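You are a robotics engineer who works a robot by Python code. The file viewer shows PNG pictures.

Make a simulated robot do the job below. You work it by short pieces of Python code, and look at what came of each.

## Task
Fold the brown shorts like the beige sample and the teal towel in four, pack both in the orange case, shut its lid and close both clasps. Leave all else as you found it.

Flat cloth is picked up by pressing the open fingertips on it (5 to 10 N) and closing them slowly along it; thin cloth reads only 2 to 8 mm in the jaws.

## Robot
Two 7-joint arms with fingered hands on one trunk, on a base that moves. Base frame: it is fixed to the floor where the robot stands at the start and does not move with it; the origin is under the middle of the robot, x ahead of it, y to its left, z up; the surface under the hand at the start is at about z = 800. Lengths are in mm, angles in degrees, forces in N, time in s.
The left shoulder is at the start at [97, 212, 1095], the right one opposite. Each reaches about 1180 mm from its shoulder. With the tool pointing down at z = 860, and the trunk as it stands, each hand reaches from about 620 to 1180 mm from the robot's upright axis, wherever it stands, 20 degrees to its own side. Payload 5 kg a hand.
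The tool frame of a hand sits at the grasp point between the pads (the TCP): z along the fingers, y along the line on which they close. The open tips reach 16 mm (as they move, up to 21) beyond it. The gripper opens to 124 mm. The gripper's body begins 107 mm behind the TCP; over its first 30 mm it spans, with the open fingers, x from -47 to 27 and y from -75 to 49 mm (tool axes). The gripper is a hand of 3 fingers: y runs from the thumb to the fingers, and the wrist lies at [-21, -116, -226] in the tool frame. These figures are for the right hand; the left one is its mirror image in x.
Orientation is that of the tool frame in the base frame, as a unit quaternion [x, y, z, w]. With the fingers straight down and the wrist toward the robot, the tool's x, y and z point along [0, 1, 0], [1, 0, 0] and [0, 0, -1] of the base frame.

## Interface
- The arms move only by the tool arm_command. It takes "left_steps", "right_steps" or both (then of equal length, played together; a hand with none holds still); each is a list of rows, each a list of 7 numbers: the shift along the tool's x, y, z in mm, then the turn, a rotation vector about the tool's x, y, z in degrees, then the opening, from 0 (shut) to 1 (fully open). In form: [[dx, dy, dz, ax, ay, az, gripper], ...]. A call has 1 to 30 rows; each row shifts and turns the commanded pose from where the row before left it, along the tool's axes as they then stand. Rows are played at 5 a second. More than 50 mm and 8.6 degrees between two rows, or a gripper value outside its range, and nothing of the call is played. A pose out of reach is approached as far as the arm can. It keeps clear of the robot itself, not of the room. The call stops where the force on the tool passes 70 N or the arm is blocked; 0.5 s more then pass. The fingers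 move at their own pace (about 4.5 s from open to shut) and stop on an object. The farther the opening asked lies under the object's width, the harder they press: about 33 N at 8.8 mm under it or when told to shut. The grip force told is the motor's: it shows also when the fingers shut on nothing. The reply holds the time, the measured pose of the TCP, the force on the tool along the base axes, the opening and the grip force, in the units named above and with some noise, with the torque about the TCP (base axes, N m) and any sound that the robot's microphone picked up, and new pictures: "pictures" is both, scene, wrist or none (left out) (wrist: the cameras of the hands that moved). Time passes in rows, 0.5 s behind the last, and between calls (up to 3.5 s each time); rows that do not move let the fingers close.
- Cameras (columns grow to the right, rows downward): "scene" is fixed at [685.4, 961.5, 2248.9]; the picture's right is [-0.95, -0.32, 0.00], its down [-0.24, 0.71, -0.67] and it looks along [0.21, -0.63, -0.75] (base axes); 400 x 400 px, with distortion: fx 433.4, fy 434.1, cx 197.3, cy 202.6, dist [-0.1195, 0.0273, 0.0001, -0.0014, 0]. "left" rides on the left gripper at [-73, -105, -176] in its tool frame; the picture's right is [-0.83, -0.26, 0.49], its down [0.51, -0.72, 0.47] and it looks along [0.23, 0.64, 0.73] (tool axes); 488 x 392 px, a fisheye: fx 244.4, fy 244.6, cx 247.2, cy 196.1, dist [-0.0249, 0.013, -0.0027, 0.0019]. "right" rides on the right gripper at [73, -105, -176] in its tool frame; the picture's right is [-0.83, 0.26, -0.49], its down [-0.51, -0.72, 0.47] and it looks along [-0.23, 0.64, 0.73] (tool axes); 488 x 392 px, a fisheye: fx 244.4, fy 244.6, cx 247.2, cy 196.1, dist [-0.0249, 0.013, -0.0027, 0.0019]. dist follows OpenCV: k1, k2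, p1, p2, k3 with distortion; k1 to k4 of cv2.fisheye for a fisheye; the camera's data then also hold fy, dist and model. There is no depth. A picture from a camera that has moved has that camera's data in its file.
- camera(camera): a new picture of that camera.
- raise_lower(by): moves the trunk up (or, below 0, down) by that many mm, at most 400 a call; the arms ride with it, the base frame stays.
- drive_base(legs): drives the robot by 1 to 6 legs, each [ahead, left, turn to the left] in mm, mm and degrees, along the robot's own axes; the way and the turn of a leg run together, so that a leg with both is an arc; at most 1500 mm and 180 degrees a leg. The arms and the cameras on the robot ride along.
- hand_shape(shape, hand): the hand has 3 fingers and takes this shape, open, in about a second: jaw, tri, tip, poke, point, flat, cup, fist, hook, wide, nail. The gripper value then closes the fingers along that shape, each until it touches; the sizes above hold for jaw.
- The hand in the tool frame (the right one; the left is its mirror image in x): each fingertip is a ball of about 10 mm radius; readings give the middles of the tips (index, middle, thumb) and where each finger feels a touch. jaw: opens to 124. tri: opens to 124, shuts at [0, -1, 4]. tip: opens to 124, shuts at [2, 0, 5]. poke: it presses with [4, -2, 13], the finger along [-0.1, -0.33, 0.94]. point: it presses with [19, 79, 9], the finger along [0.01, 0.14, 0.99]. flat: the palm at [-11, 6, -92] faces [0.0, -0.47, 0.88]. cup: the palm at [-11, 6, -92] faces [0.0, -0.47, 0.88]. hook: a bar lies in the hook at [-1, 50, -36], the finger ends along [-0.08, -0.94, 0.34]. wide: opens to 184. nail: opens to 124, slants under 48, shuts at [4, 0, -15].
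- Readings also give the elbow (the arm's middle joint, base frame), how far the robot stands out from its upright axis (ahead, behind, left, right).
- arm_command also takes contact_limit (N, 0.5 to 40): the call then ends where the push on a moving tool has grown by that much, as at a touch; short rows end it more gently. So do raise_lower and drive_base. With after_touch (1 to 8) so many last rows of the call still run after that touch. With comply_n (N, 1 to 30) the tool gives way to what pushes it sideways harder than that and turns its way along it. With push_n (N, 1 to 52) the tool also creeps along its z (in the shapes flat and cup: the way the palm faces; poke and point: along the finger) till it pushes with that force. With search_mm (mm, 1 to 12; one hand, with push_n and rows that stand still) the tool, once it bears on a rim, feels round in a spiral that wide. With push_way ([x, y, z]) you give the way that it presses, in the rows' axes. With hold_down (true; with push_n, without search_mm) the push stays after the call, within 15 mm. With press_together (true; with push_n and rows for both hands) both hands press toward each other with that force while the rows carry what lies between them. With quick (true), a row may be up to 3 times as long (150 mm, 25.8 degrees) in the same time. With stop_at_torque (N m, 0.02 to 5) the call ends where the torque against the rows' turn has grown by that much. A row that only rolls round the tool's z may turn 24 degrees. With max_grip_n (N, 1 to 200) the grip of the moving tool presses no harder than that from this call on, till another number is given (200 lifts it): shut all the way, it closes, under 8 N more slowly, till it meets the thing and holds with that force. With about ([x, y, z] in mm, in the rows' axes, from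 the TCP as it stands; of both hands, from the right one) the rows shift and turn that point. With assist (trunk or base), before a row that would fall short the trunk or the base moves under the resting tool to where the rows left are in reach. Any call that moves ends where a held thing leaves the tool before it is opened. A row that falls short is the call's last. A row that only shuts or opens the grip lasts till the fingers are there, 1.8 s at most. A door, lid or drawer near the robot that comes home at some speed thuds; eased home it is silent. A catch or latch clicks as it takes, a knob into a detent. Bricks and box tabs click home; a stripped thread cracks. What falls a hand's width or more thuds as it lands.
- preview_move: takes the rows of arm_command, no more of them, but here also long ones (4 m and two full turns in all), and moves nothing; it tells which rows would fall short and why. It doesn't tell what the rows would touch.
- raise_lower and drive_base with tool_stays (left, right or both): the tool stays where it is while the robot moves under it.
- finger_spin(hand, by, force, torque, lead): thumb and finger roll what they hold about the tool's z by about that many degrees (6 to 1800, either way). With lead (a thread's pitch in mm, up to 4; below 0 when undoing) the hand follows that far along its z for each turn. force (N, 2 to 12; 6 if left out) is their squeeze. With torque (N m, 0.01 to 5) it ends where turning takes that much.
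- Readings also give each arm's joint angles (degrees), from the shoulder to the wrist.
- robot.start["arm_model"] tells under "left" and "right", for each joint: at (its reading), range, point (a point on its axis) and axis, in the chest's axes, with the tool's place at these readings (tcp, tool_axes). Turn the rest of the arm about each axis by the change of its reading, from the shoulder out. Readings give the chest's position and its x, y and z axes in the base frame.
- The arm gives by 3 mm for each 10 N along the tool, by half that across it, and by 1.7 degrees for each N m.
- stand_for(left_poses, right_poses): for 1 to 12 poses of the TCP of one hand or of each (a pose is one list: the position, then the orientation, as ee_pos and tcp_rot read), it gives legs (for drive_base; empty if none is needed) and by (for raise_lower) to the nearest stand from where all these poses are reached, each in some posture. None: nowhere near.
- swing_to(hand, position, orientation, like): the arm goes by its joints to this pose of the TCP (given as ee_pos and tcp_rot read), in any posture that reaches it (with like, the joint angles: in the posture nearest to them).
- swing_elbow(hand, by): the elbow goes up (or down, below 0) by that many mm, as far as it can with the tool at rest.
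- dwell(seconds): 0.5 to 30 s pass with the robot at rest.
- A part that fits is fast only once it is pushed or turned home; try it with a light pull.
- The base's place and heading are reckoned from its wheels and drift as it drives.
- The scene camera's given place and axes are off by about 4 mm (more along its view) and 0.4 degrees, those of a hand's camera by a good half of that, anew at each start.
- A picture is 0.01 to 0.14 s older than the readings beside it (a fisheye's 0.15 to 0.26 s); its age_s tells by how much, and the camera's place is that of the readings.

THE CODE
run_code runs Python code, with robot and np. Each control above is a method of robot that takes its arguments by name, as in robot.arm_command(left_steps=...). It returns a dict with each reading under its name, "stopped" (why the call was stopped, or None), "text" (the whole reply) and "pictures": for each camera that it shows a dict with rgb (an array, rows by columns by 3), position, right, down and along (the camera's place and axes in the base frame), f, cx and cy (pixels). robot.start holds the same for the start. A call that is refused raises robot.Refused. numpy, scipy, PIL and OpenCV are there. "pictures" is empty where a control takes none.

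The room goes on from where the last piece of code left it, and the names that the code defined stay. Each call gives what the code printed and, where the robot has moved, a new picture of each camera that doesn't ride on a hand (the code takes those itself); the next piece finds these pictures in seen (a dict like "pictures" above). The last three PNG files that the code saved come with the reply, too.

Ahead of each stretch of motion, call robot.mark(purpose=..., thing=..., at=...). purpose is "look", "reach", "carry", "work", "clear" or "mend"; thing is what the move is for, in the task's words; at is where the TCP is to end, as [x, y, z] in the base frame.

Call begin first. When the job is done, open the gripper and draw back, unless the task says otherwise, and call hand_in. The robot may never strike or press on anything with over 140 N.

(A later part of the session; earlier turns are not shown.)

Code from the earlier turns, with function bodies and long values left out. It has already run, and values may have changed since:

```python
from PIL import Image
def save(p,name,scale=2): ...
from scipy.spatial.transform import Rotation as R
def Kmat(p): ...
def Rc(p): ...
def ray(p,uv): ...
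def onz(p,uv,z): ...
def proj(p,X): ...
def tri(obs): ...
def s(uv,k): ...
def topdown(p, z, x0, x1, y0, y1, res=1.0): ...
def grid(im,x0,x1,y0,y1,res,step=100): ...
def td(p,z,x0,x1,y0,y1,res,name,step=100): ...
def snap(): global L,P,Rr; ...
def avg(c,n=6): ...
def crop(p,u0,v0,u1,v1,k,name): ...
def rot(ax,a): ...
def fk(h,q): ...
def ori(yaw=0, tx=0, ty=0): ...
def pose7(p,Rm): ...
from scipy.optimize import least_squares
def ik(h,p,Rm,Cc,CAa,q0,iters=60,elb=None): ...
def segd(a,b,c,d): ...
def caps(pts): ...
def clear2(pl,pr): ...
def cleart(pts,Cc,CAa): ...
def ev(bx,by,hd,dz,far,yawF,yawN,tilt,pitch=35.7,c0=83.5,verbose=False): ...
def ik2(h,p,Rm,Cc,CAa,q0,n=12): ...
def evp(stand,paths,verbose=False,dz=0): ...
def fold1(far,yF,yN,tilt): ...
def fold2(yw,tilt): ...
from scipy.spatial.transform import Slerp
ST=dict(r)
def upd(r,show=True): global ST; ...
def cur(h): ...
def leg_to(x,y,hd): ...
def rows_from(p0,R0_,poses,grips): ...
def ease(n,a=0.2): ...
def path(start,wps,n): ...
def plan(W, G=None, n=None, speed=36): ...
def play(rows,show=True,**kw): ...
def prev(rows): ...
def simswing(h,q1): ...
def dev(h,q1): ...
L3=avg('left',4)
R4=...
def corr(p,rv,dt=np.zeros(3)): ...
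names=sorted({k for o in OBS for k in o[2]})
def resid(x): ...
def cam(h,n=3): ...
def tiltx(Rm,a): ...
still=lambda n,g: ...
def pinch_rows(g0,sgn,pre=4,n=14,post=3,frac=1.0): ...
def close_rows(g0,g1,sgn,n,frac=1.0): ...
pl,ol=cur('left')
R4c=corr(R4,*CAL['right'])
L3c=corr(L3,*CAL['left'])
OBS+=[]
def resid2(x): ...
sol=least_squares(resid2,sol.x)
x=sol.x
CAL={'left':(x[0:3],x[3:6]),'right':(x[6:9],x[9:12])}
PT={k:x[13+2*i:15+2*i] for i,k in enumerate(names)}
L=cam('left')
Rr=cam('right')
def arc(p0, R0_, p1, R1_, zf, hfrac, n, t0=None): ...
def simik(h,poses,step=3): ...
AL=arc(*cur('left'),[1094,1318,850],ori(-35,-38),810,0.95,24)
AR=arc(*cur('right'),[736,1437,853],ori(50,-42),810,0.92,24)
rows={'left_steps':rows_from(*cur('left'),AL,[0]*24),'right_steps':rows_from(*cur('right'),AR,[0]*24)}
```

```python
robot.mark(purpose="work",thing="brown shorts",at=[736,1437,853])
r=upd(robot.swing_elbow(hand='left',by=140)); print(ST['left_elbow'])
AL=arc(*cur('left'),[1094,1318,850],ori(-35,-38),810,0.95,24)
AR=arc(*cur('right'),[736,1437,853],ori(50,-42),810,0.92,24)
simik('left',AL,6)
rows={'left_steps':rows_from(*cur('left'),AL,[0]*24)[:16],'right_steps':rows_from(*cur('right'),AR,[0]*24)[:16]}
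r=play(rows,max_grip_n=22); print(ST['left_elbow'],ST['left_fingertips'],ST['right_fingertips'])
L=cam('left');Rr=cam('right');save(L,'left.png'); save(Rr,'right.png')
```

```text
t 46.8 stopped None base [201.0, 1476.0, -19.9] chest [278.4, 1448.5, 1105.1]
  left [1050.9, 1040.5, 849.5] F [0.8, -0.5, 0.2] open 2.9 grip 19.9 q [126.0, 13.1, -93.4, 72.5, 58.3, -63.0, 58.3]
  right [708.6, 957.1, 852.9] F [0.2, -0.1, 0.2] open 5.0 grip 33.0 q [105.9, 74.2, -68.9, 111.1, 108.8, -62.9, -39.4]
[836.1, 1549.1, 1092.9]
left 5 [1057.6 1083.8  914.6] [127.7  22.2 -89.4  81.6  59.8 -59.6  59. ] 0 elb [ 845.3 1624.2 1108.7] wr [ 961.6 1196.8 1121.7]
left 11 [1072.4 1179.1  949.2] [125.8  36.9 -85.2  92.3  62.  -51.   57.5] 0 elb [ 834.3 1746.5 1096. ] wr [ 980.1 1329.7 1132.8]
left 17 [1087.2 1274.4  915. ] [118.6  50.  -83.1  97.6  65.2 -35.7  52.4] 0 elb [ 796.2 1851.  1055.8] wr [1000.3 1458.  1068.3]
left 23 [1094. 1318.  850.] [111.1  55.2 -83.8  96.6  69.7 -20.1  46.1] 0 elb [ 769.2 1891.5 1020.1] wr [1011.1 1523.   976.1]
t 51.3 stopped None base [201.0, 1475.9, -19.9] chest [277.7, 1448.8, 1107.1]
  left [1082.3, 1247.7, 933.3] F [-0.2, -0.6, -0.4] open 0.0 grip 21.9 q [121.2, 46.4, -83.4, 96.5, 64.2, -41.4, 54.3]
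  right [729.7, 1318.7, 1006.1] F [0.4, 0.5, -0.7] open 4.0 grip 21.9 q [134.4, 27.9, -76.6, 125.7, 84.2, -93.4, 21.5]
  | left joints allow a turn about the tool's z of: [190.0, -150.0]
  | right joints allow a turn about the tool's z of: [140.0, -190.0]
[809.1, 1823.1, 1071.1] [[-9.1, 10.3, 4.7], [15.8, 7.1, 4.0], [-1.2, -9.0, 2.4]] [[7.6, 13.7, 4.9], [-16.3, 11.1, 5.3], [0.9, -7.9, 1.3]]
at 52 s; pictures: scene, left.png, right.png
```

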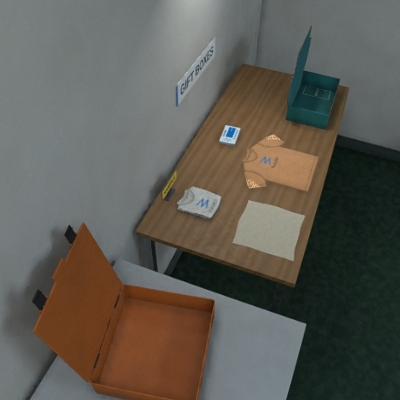

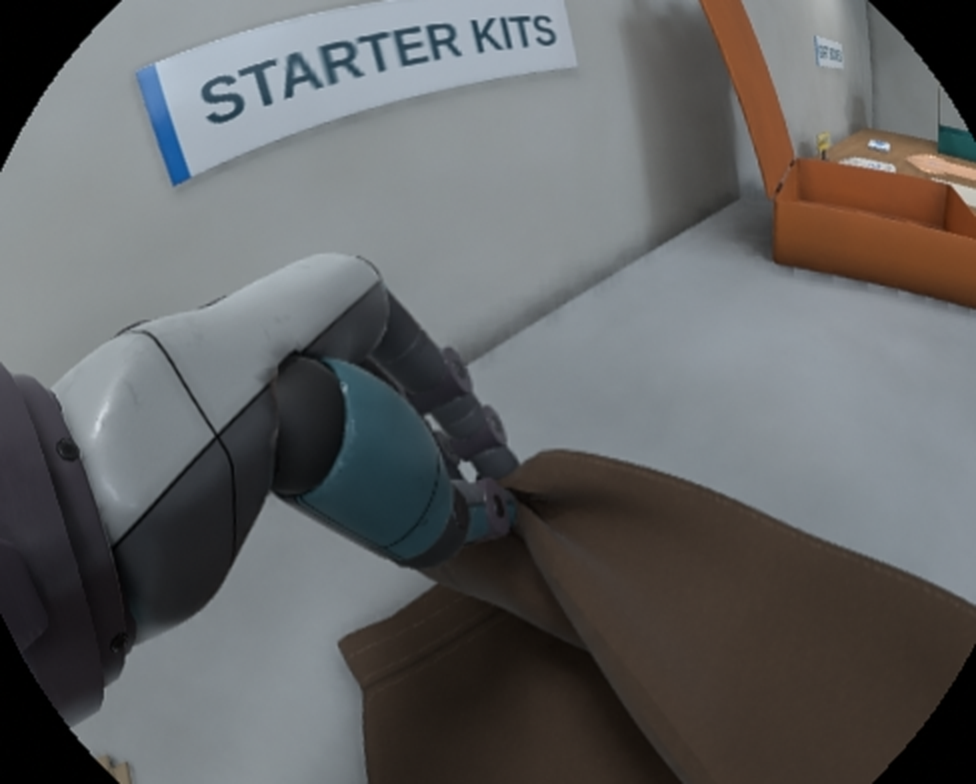

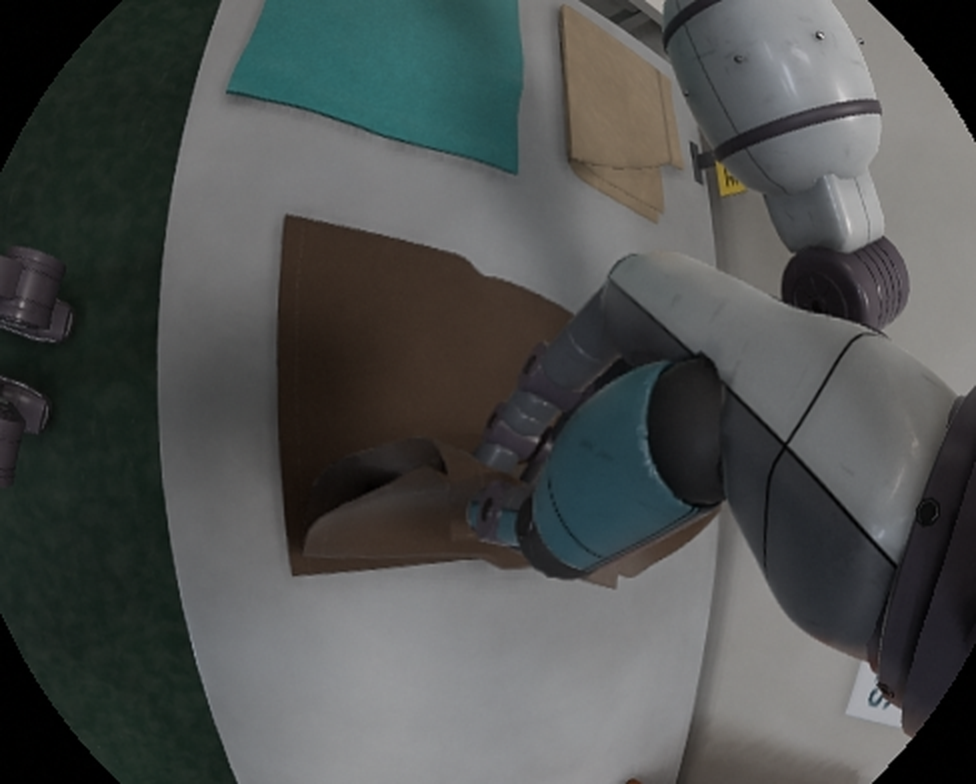

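```python
print('hemL',onz(Rr,s((286,214),2),803),'hemLi',onz(Rr,s((293,576),2),803),'waistL',onz(L,s((338,642),2),803))
print('towel',onz(Rr,s((517,173),2),803),onz(Rr,s((227,92),2),803))
pl,ol=cur('left');pr,orr=cur('right')
W={'left':[([1088,1288,903],ori(-35,-36)),([1094,1318,852],ori(-35,-50))],'right':[([734,1395,938],ori(50,-45)),([736,1437,853],ori(50,-60))]}
rows=plan(W,n=11); prev(rows)
simik('left',path(cur('left'),W['left'],11)[0],4); simik('right',path(cur('right'),W['right'],11)[0],4)
```

```text
hemL [[ 688.4 1503.5  803. ]] hemLi [[ 671.8 1220.7  803. ]] waistL [[1164.8 1354.9  803. ]]
towel [[ 925.1 1575.3  803. ]] [[ 629.2 1612.1  803. ]]
11 rows; every row is in reach
left fingertips at the last pose, as now bent (base frame): [[1097.0, 1304.0, 859.0], [1109.0, 1319.0, 843.0], [1086.0, 1317.0, 847.0]]
right fingertips at the last pose, as now bent (base frame): [[738.0, 1438.0, 837.0], [755.0, 1430.0, 852.0], [730.0, 1431.0, 857.0]]
left 3 [1087.2 1282.9  908.4] [116.   51.9 -82.4  97.7  66.9 -29.8  50.9] 0 elb [ 787.  1865.7 1045.3] wr [1003.5 1479.1 1047.1]
left 7 [1091.9 1309.5  873.3] [109.4  55.6 -82.2  96.9  70.7 -14.9  47.5] 0 elb [ 765.4 1895.  1016.1] wr [1009.1 1527.2  975.6]
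left 10 [1094. 1318.  852.] [108.1  56.4 -85.4  95.4  76.9  -5.3  42.8] 0 elb [ 759.8 1901.5 1009.2] wr [1010.9 1544.5  932.7]
right 3 [ 732.8 1372.9  963.9] [136.   15.7 -84.4 122.8  79.3 -99.1  27.4] 0 elb [ 622.1  997.  1183. ] wr [ 674.2 1436.6 1203.1]
right 7 [ 735.2 1419.6  897.3] [ 135.5    2.3  -94.6  117.    74.8 -104.8   31.7] 0 elb [ 670.5 1097.7 1173.8] wr [ 677.2 1536.8 1115.4]
right 10 [ 736. 1437.  853.] [ 133.9   -4.3 -100.8  112.9   72.6 -107.2   32.9] 0 elb [ 686.9 1150.  1156.6] wr [ 677.8 1581.  1054.5]
at 52 s; pictures: scene
```

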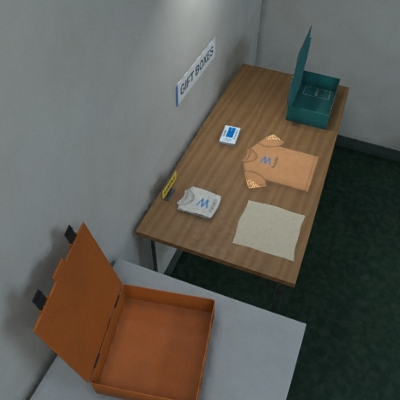

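```python
W={'left':[([1087,1285,903],ori(-35,-36)),([1088,1312,850],ori(-35,-50))],'right':[([734,1395,938],ori(50,-45)),([736,1437,851],ori(50,-60))]}
r=play(plan(W,n=11)); print(ST['left_elbow'],ST['left_fingertips'],ST['right_fingertips'])
L=cam('left');Rr=cam('right');save(L,'left.png'); save(Rr,'right.png')
```

```text
t 55.0 stopped None base [201.0, 1475.9, -19.9] chest [278.3, 1448.6, 1105.5]
  left [1088.0, 1309.6, 849.2] F [0.0, -0.6, -0.6] open 0.0 grip 22.1 q [105.6, 55.8, -82.1, 96.1, 70.8, -6.5, 47.6]
  right [736.5, 1434.9, 850.7] F [0.4, 0.2, -0.1] open 3.6 grip 21.8 q [132.4, -3.8, -99.7, 112.8, 71.5, -108.9, 32.5]
  | left joints allow a turn about the tool's z of: [0.0, -160.0]
  | right joints allow a turn about the tool's z of: [60.0, -90.0]
[759.1, 1899.0, 995.0] [[-9.1, 10.3, 4.7], [15.8, 7.1, 4.0], [-1.2, -9.0, 2.4]] [[7.6, 13.7, 4.9], [-15.4, 10.4, 3.6], [0.9, -7.9, 1.3]]
at 55 s; pictures: scene, left.png, right.png
```

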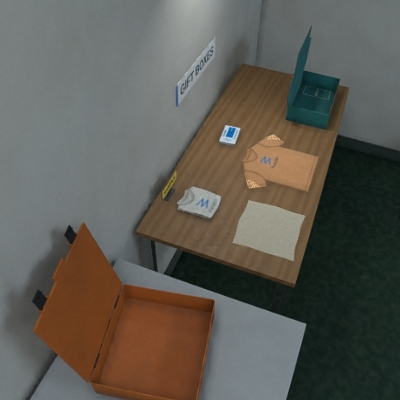

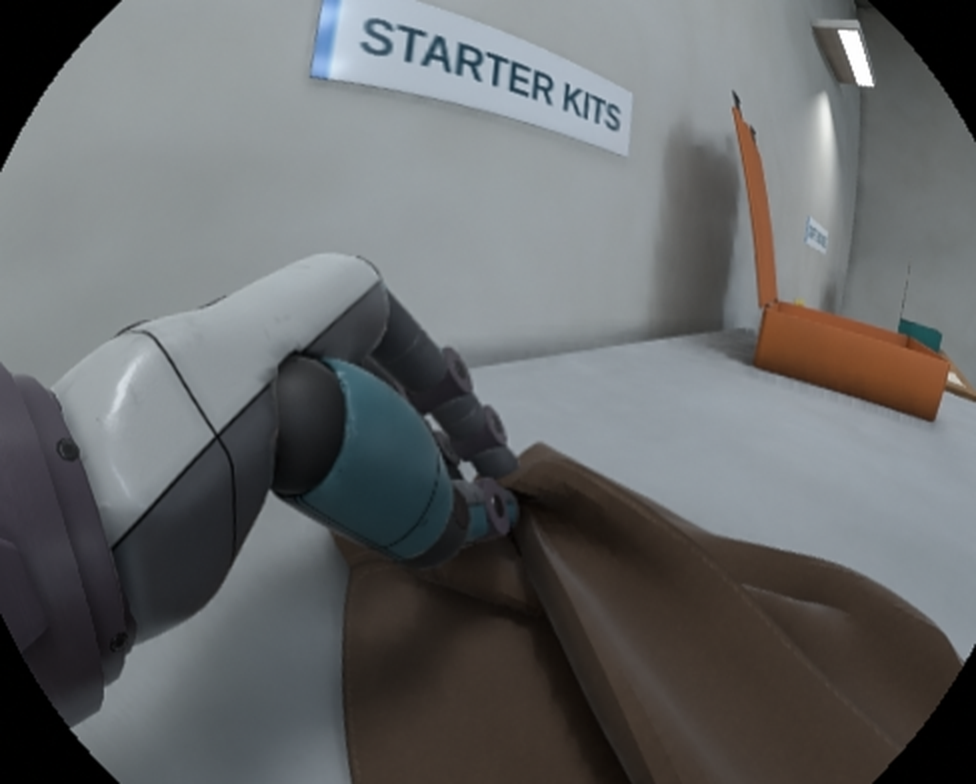

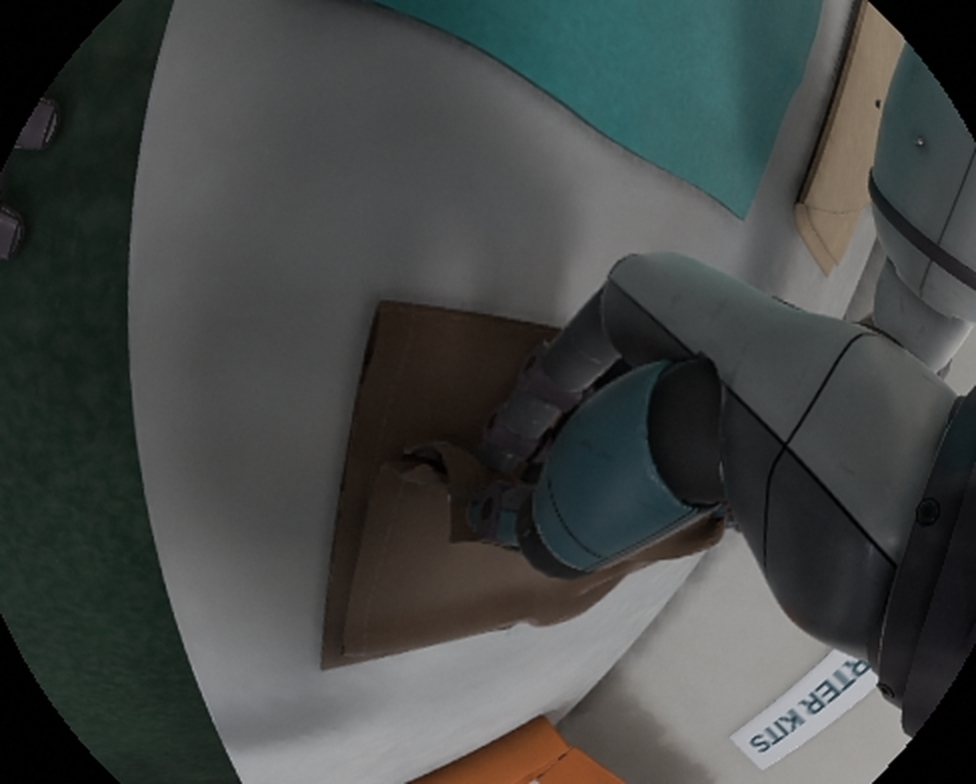

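```python
print('hemL',onz(Rr,s((379,300),2),803),'hemLi',onz(Rr,s((322,669),2),803),'top inner',onz(Rr,s((343,657),2),807))
for z in (810,825,840): print(z,'top hem mid',onz(Rr,s((360,550),2),z),'turn',onz(Rr,s((385,465),2),z),'corner',onz(Rr,s((450,542),2),z+10))
print('L bottom edge',onz(L,s((350,568),2),803),onz(L,s((345,700),2),803),onz(L,s((333,535),2),803))
def bright(p,g=0.6):
    q=dict(p); q['rgb']=(255*(p['rgb']/255.)**g).astype(np.uint8); return q
crop(bright(Rr),140,130,380,350,4,'a.png'); crop(bright(L),140,190,488,392,3,'b.png')
```

```text
hemL [[ 688.8 1503.6  803. ]] hemLi [[ 673.1 1222.5  803. ]] top inner [[ 688.3 1241.6  807. ]]
810 top hem mid [[ 693.  1368.3  810. ]] turn [[ 700.5 1426.3  810. ]] corner [[ 743.1 1368.8  820. ]]
825 top hem mid [[ 685.5 1388.1  825. ]] turn [[ 692.3 1440.4  825. ]] corner [[ 729.8 1389.9  835. ]]
840 top hem mid [[ 678.  1407.8  840. ]] turn [[ 684.  1454.4  840. ]] corner [[ 716.5 1411.   850. ]]
L bottom edge [[1120.8 1362.1  803. ]] [[1055.1 1404.5  803. ]] [[1149.3 1356.2  803. ]]
at 55 s; pictures: a.png, b.png
```

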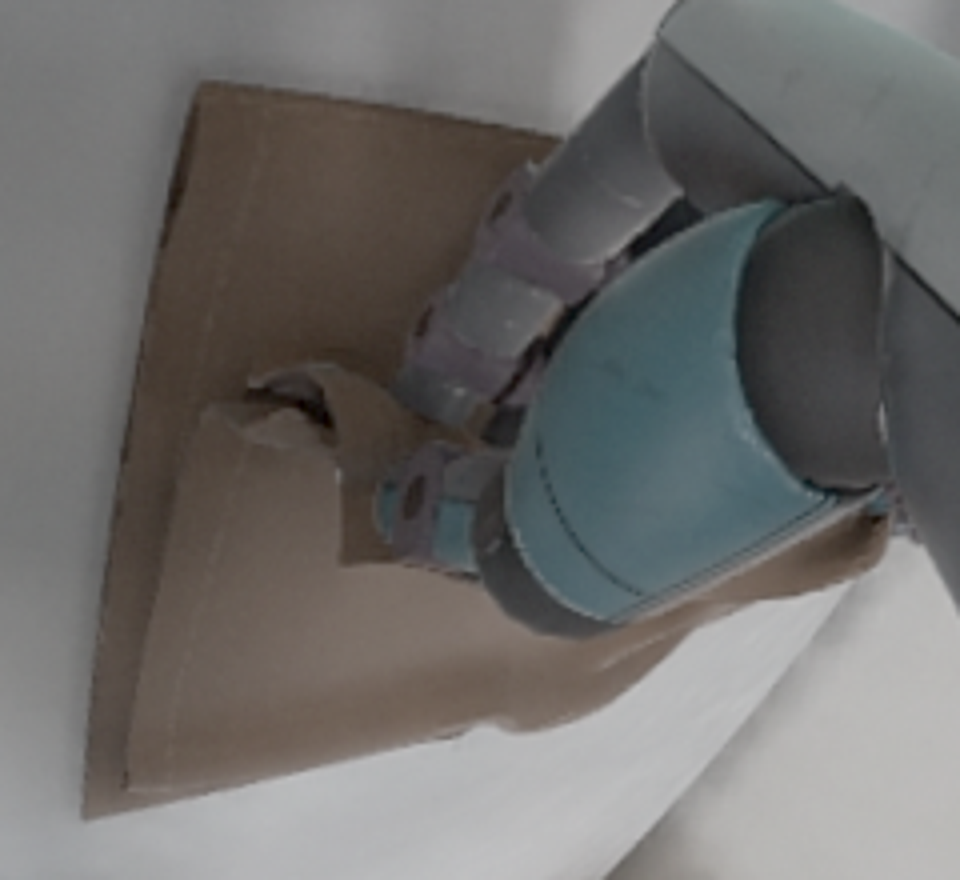

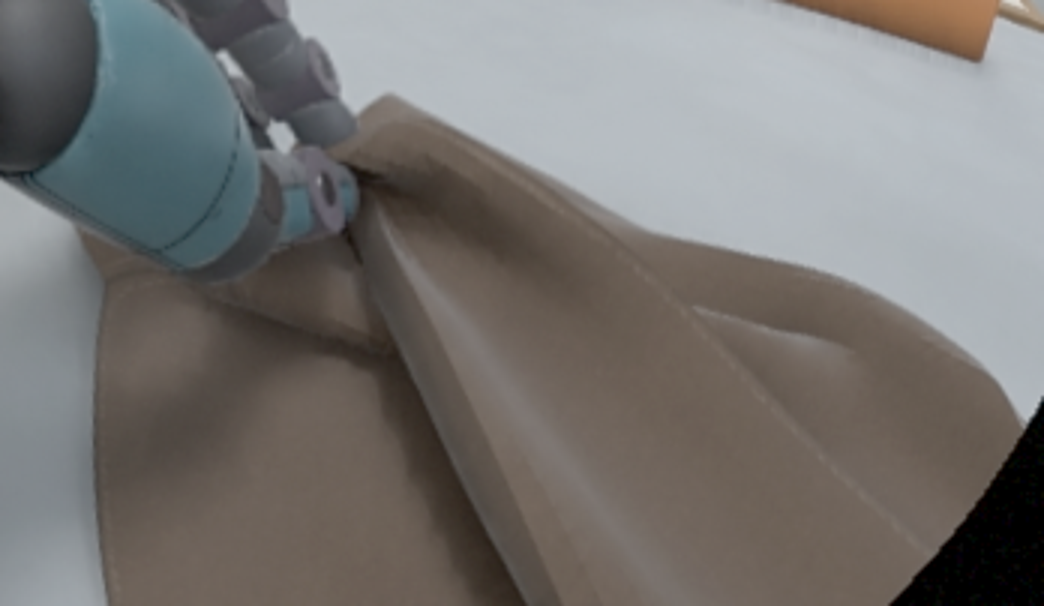

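```python
pl,ol=cur('left');pr,orr=cur('right')
r=play(plan({'left':[(pl+[-4,0,-2],ol)],'right':[(pr+[-14,-5,-3],orr)]},n=3),show=False)
robot.mark(purpose="clear",thing="brown shorts",at=[720,1500,930])
pl,ol=cur('left');pr,orr=cur('right')
def release_rows(h,wps,g1,nopen=4,n=9):
    p,o=cur(h); ps=[(p,o)]*nopen+path((p,o),wps,n)[0]
    return rows_from(p,o,ps,[g1]*(nopen+n))
rows={'left_steps':release_rows('left',[(pl+[-5,50,22],ori(-35,-45)),(pl+[-10,100,100],ori(-35,-25))],0.35),
      'right_steps':release_rows('right',[(pr+[0,45,25],ori(50,-50)),(pr+[-5,75,105],ori(50,-25))],0.35)}
o=prev(rows)
if 'every row is in reach' in o['text']:
    r=play(rows)
    L=cam('left');Rr=cam('right');save(L,'left.png'); save(Rr,'right.png')
```

```text
13 rows; every row is in reach
left fingertips at the last pose, as now bent (base frame): [[1078.0, 1397.0, 949.0], [1089.0, 1417.0, 941.0], [1067.0, 1413.0, 944.0]]
right fingertips at the last pose, as now bent (base frame): [[719.0, 1517.0, 942.0], [736.0, 1502.0, 950.0], [711.0, 1500.0, 953.0]]
t 60.8 stopped None base [200.9, 1476.0, -19.9] chest [277.3, 1449.1, 1107.7]
  left [1074.0, 1410.1, 948.8] F [0.3, -0.5, -0.4] open 44.3 grip 0.0 q [126.1, 63.3, -88.0, 103.1, 81.4, -38.1, 36.6]
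  right [716.6, 1505.5, 952.9] F [0.2, 0.3, -0.2] open 44.6 grip 0.0 q [131.7, 5.9, -80.8, 120.2, 76.9, -92.7, 38.4]
  | left joints allow a turn about the tool's z of: [180.0, -150.0]
  | right joints allow a turn about the tool's z of: [130.0, -130.0]
at 61 s; pictures: scene, left.png, right.png
```

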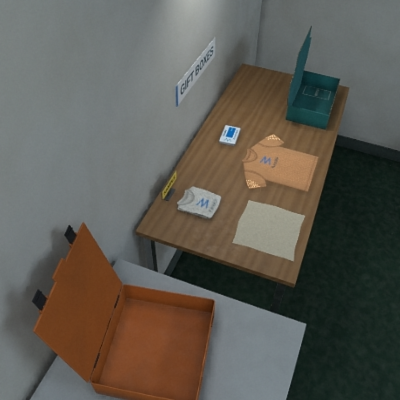

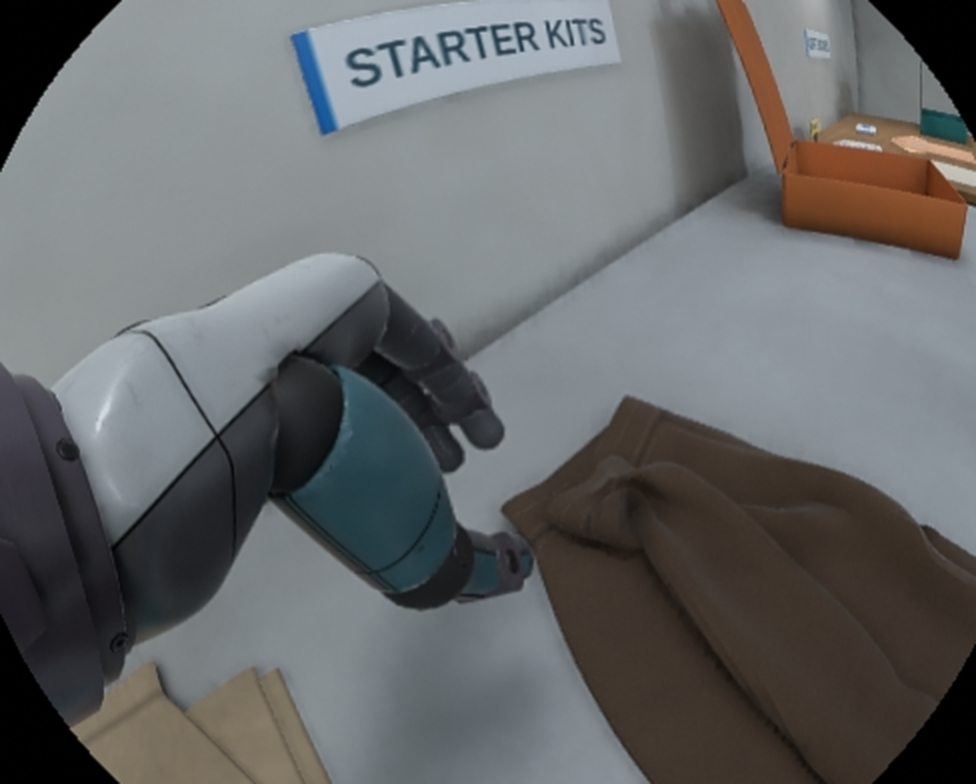

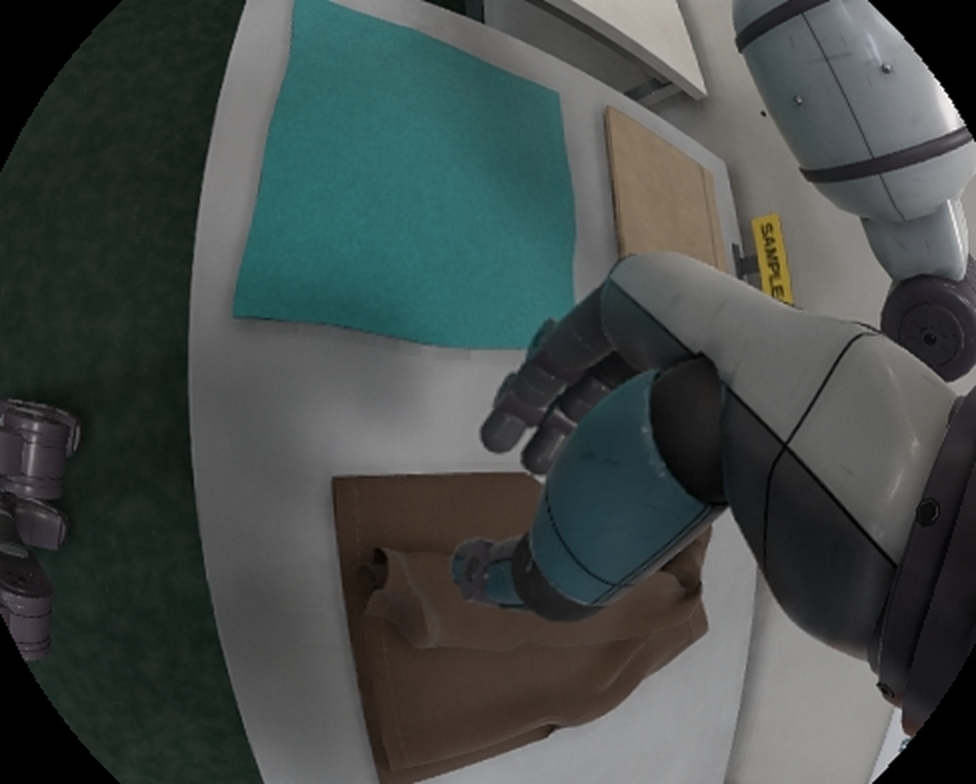

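```python
L=cam('left',8);Rr=cam('right',8)
def both(z,x0,x1,y0,y1,res,name,views=None,g=0.6):
    ims=[grid(topdown(bright(p,g),z,x0,x1,y0,y1,res),x0,x1,y0,y1,res,50) for p in (views or (L,Rr))]
    Image.fromarray(np.hstack(ims)).save(name)
both(815,620,1220,1130,1560,0.6,'td.png')
crop(bright(L),240,180,488,392,4,'a.png'); crop(bright(Rr),150,220,370,392,5,'b.png')
```

```text
at 61 s; pictures: td.png, a.png, b.png
```

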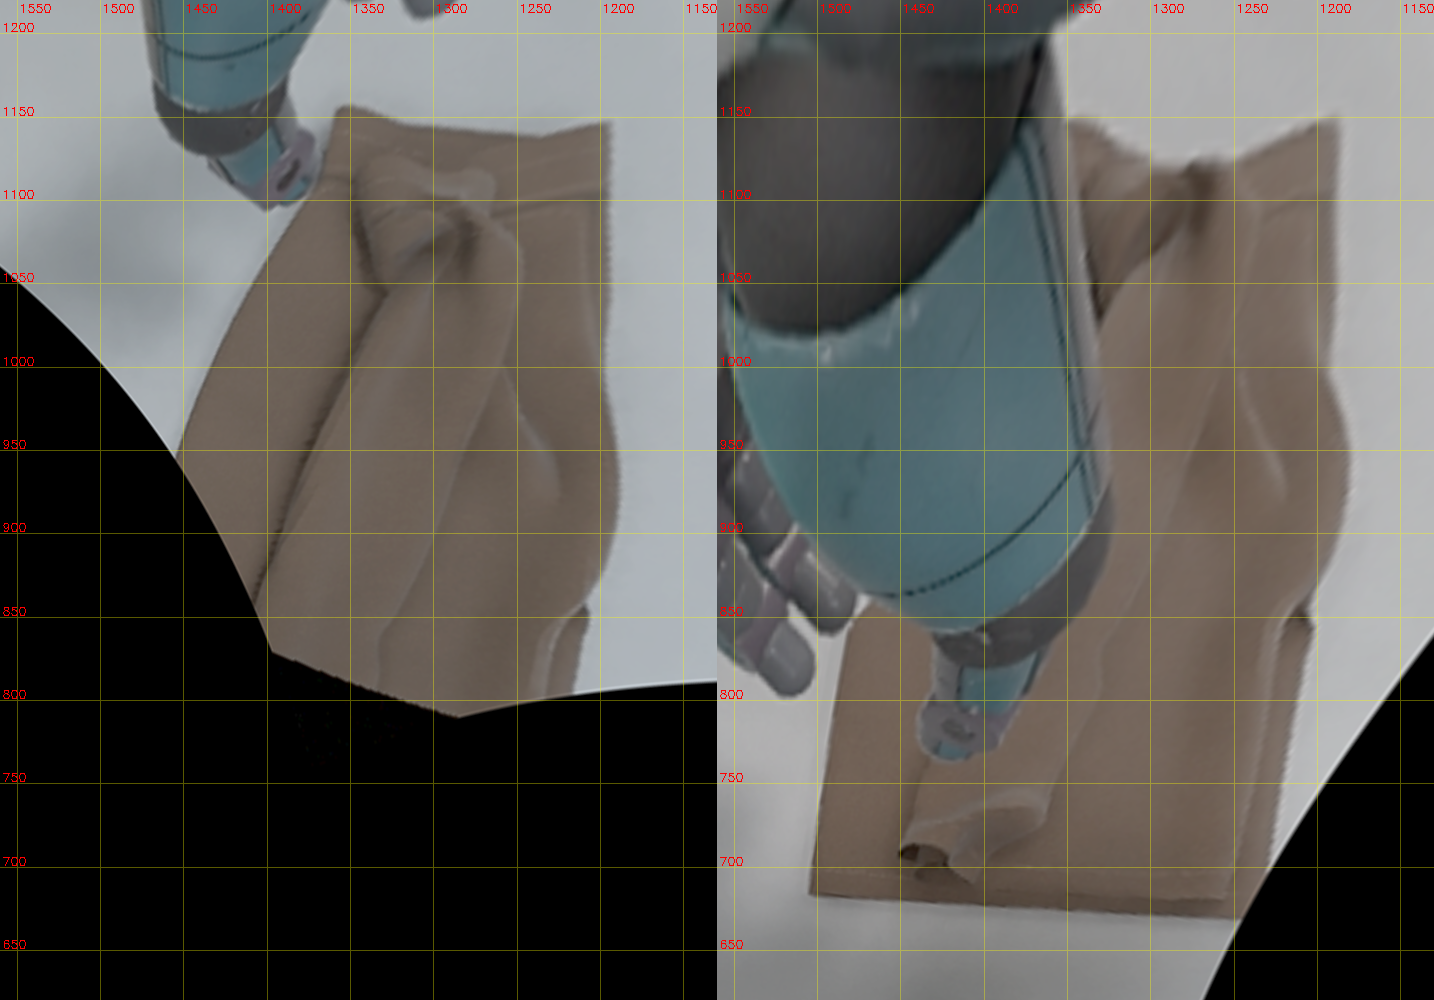

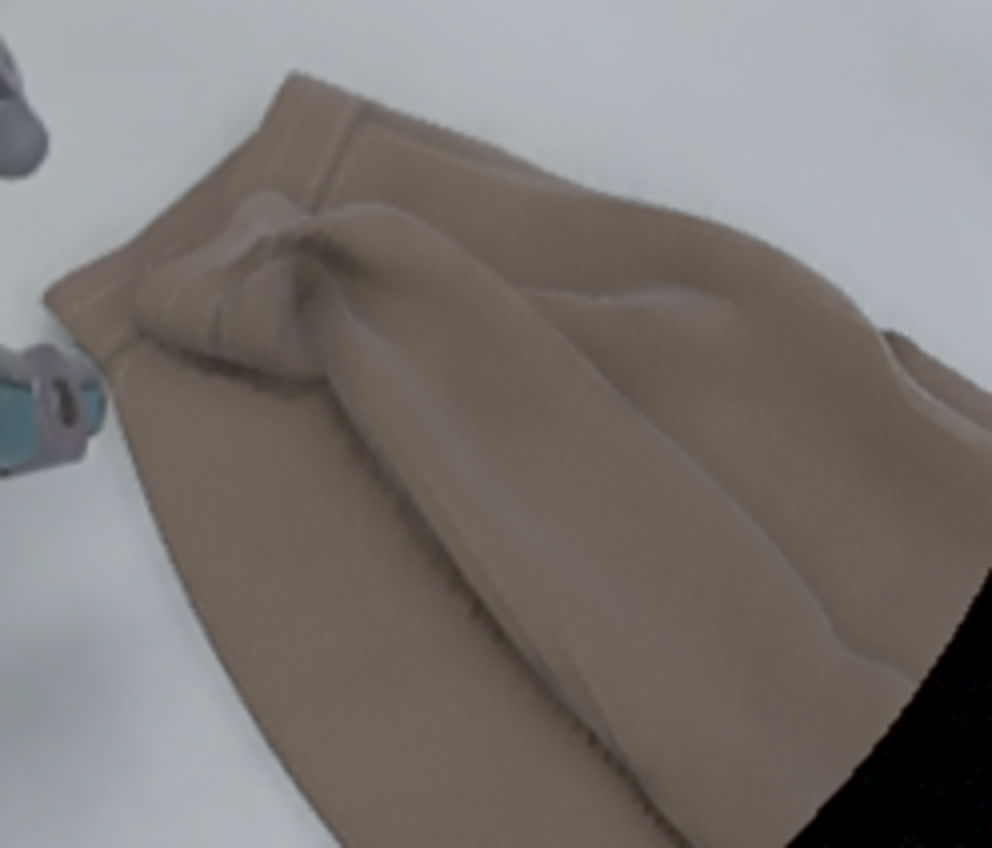

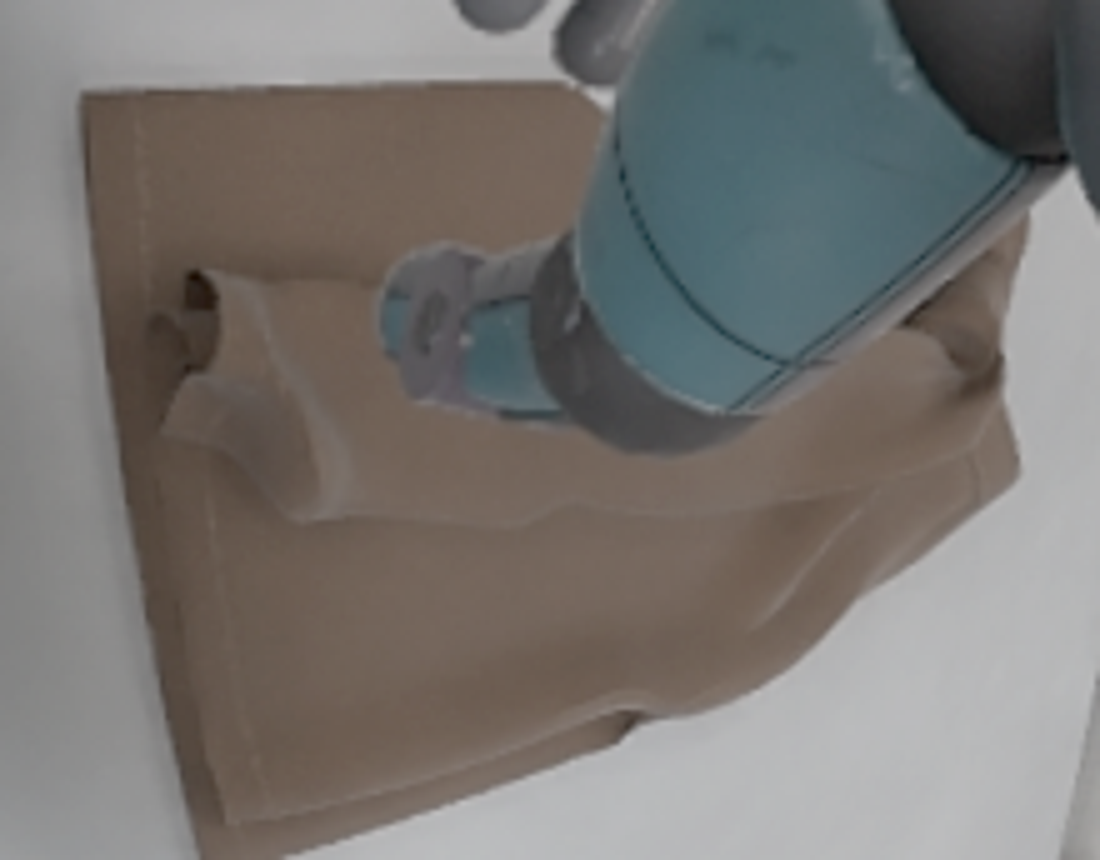

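```python
oL=tiltx(ori(-12),-0.5); oR=tiltx(ori(-15),-0.5)
pl,ol=cur('left');pr,orr=cur('right')
W={'left':[([1045,1270,890],ori(-18,-5)),([1037,1230,840],oL)],'right':[([775,1370,900],ori(0,-5)),([792,1318,840],oR)]}
n=14
PL=path(cur('left'),W['left'],n)[0]; PR=path(cur('right'),W['right'],n)[0]
ex=lambda p,o:[(np.array(p)+[0,0,-20],o),(np.array(p)+[25,80,-20],o),(np.array(p)+[50,160,-15],o)]
rows={'left_steps':rows_from(pl,ol,PL+ex(*W['left'][-1]),[0.6]*(n+3)),'right_steps':rows_from(pr,orr,PR+ex(*W['right'][-1]),[0.6]*(n+3))}
o=prev(rows); simik('left',PL+ex(*W['left'][-1]),7); simik('right',PR+ex(*W['right'][-1]),7)
```

```text
17 rows; every row is in reach
left fingertips at the last pose, as now bent (base frame): [[1117.0, 1376.0, 820.0], [1121.0, 1400.0, 820.0], [1055.0, 1398.0, 820.0]]
right fingertips at the last pose, as now bent (base frame): [[873.0, 1478.0, 819.0], [868.0, 1455.0, 819.0], [809.0, 1487.0, 821.0]]
left 6 [1052.1 1304.7  913.2] [129.8  47.2 -92.5 102.8  61.3 -59.5  64.9] 0 elb [ 806.3 1829.1 1120. ] wr [ 951.2 1410.4 1121.5]
left 13 [1037. 1230.  840.] [128.4  32.  -97.5  95.7  54.8 -73.7  78.9] 0 elb [ 840.1 1707.4 1111.7] wr [ 926.2 1275.3 1064.6]
left 16 [1087 1390  825] [128.1  48.5 -98.9 100.   55.3 -65.9  69.3] 0 elb [ 802.5 1839.1 1105.1] wr [ 976.1 1435.3 1049.5]
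right 6 [ 754.5 1423.6  929. ] [127.7  17.9 -82.2 127.   63.5 -94.   65.6] 0 elb [ 618.7  978.5 1117.5] wr [ 658.2 1417.2 1164.6]
right 13 [ 792. 1318.  840.] [117.6  30.  -86.5 129.1  46.6 -95.4  90.5] 0 elb [ 551.4  902.6 1037.5] wr [ 672.6 1327.9 1064.4]
right 16 [ 842 1478  825] [116.6   8.3 -88.1 114.3  44.7 -99.7  95.8] 0 elb [ 652.9 1051.1 1022.2] wr [ 722.6 1487.8 1049.4]
at 61 s; pictures: scene
```

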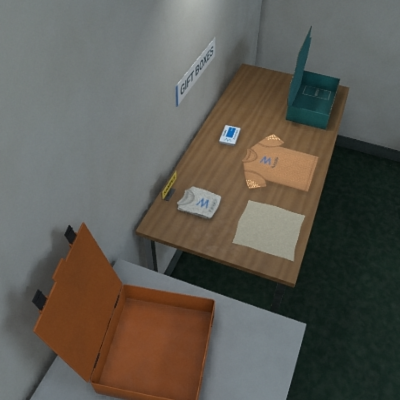

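```python
robot.mark(purpose="mend",thing="brown shorts",at=[792,1318,822])
rows={'left_steps':rows_from(pl,ol,PL,np.linspace(0.38,0.6,n)),'right_steps':rows_from(pr,orr,PR,np.linspace(0.38,0.6,n))}
r=play(rows); print(ST['left_fingertips'],ST['right_fingertips'])
L=cam('left',6);Rr=cam('right',6)
save(bright(L),'left.png'); save(bright(Rr),'right.png'); both(808,620,1220,1130,1560,0.6,'td.png')
def tips(h):
    p,o=cur(h); return p+np.array(ST[h+'_fingertips'])@o.T
print(tips('left'),tips('right'))
```

```text
t 64.0 stopped None base [201.0, 1476.0, -19.9] chest [277.8, 1448.7, 1105.6]
  left [1036.2, 1230.4, 839.2] F [0.3, -0.5, -0.2] open 73.4 grip 0.1 q [128.6, 32.1, -97.5, 95.8, 55.1, -73.9, 78.7]
  right [791.7, 1318.5, 839.1] F [0.1, 0.3, -0.2] open 74.2 grip 0.1 q [118.1, 30.0, -86.6, 129.1, 47.3, -95.1, 90.5]
  | left joints allow a turn about the tool's z of: [210.0, -120.0]
  | right joints allow a turn about the tool's z of: [50.0, -120.0]
[[-8.5, 47.3, 4.8], [16.4, 45.7, 4.9], [0.4, -48.0, 3.9]] [[8.8, 47.2, 5.2], [-15.7, 47.1, 5.2], [0.3, -47.6, 4.0]]
[[1080.7 1212.2  834.6]
 [1084.3 1236.9  834.6]
 [ 989.4 1240.9  835. ]] [[ 839.6 1315.   834.1]
 [ 833.3 1291.3  834.1]
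 [ 745.8 1330.9  834.9]]
at 64 s; pictures: scene, left.png, right.png, td.png
```

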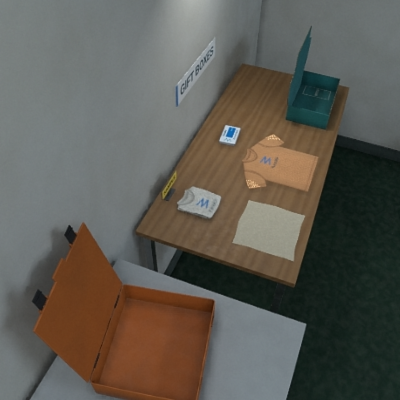

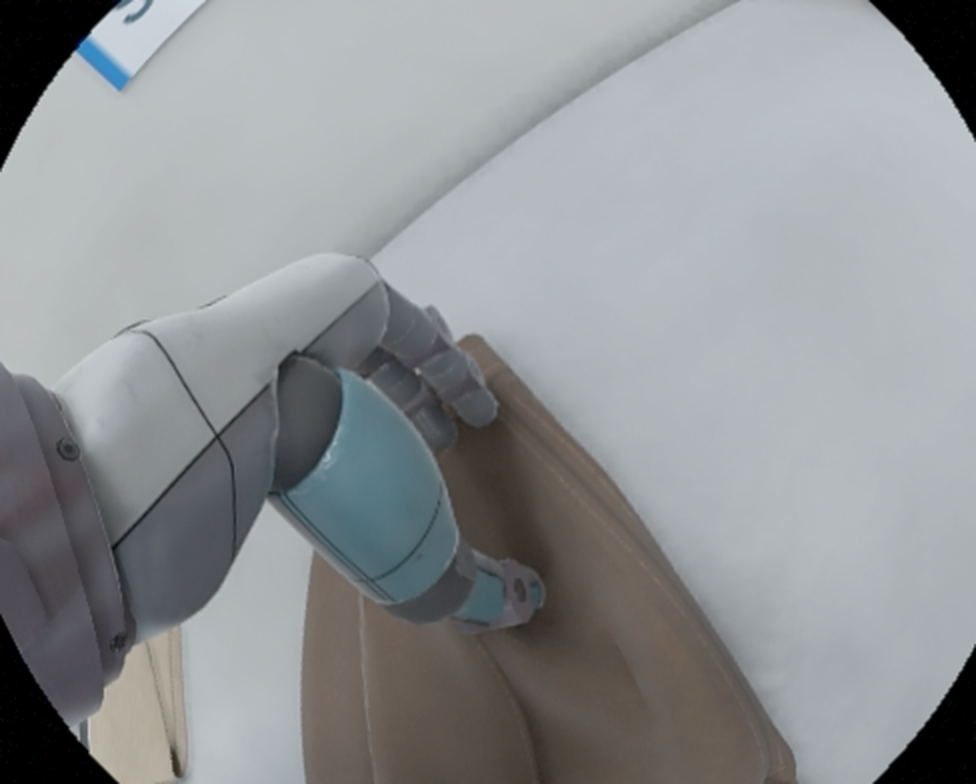

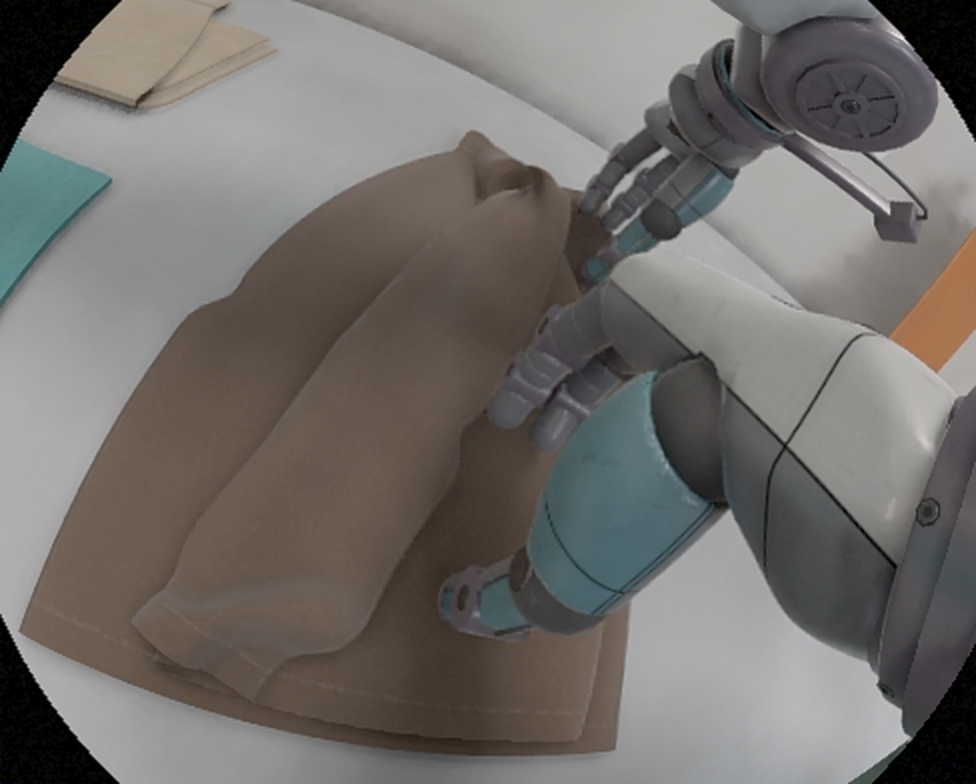

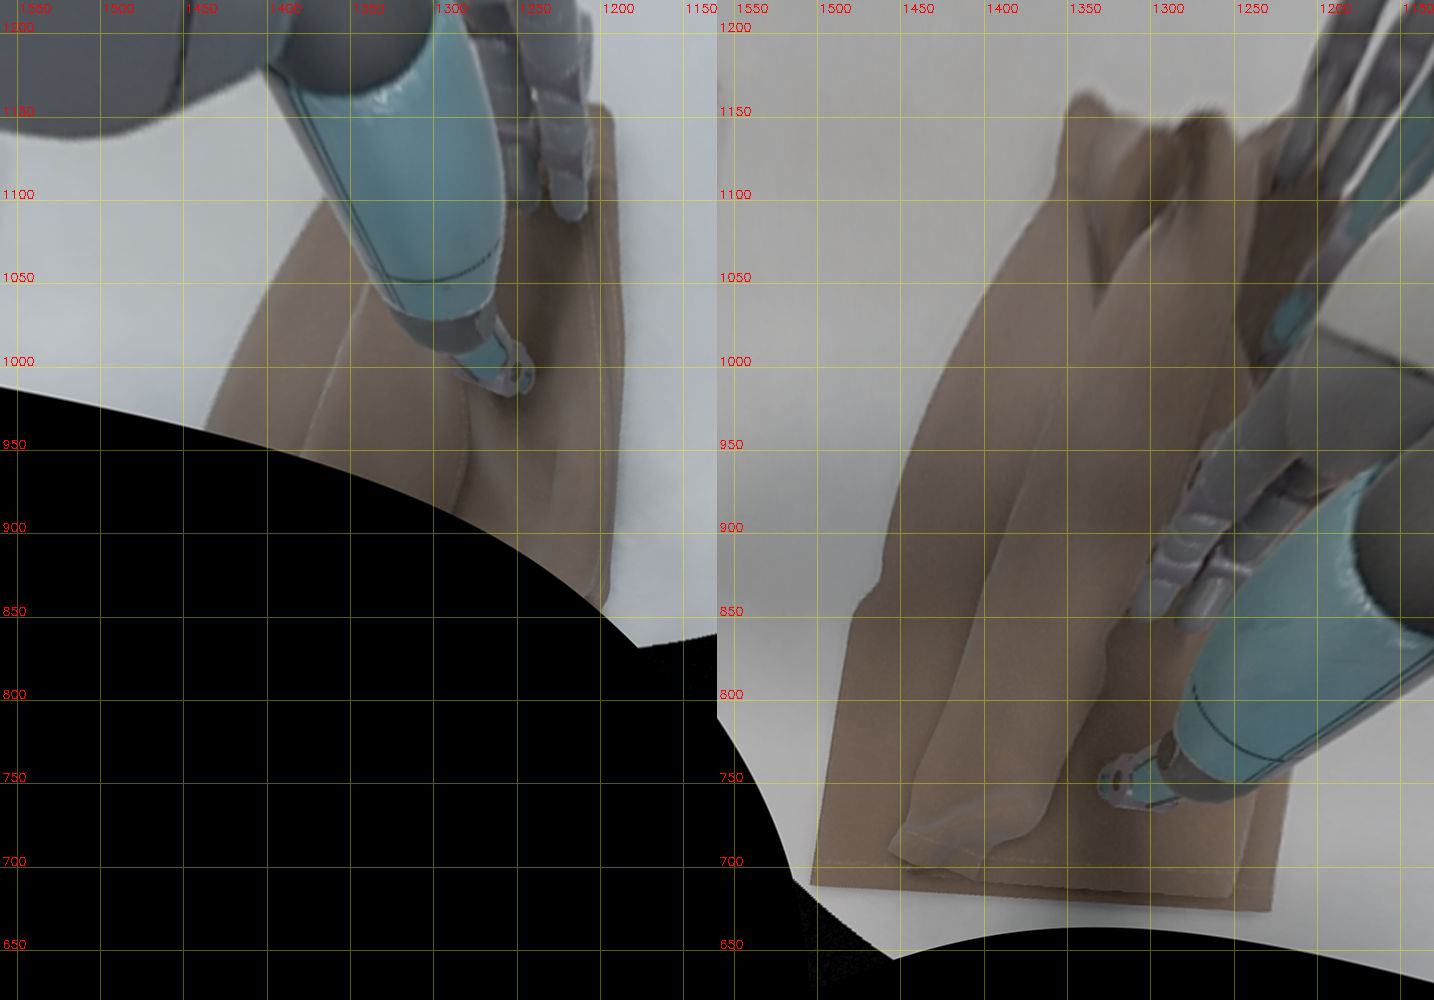

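```python
pl,ol=cur('left');pr,orr=cur('right')
r=play(plan({'left':[([1035,1224,824],oL)],'right':[([790,1308,825],oR)]},n=4),show=False)
r=play({'left_steps':still(7,0.6),'right_steps':still(7,0.6)},push_n=2)
print(tips('left'),tips('right'),ST['left_wrist_torque'],ST['right_wrist_torque'])
L=cam('left',3);Rr=cam('right',3)
save(bright(L),'left.png'); save(bright(Rr),'right.png')
```

```text
t 66.8 stopped None base [201.0, 1476.0, -19.9] chest [278.0, 1448.6, 1105.6]
  left [1035.0, 1224.3, 820.3] F [0.7, 0.1, 0.9] open 73.4 grip 0.0 q [127.1, 31.3, -97.7, 95.2, 53.5, -73.4, 79.5]
  right [790.4, 1307.7, 819.5] F [0.6, 0.2, 0.2] open 74.5 grip 0.0 q [116.4, 31.4, -87.8, 129.5, 44.5, -94.2, 90.3]
  | left_mean force: [0.54, 0.05, 0.72]
  | right_mean force: [0.2, 0.4, 0.16]
  | left joints allow a turn about the tool's z of: [210.0, -120.0]
  | right joints allow a turn about the tool's z of: [60.0, -130.0]
[[1079.5 1206.1  815.9]
 [1083.2 1230.8  815.8]
 [ 988.2 1234.8  816. ]] [[ 838.3 1303.9  814.7]
 [ 831.8 1280.2  814.7]
 [ 744.6 1320.4  815.1]] [-0.03, 0.1, -0.05] [-0.04, 0.07, -0.01]
at 69 s; pictures: scene, left.png, right.png
```

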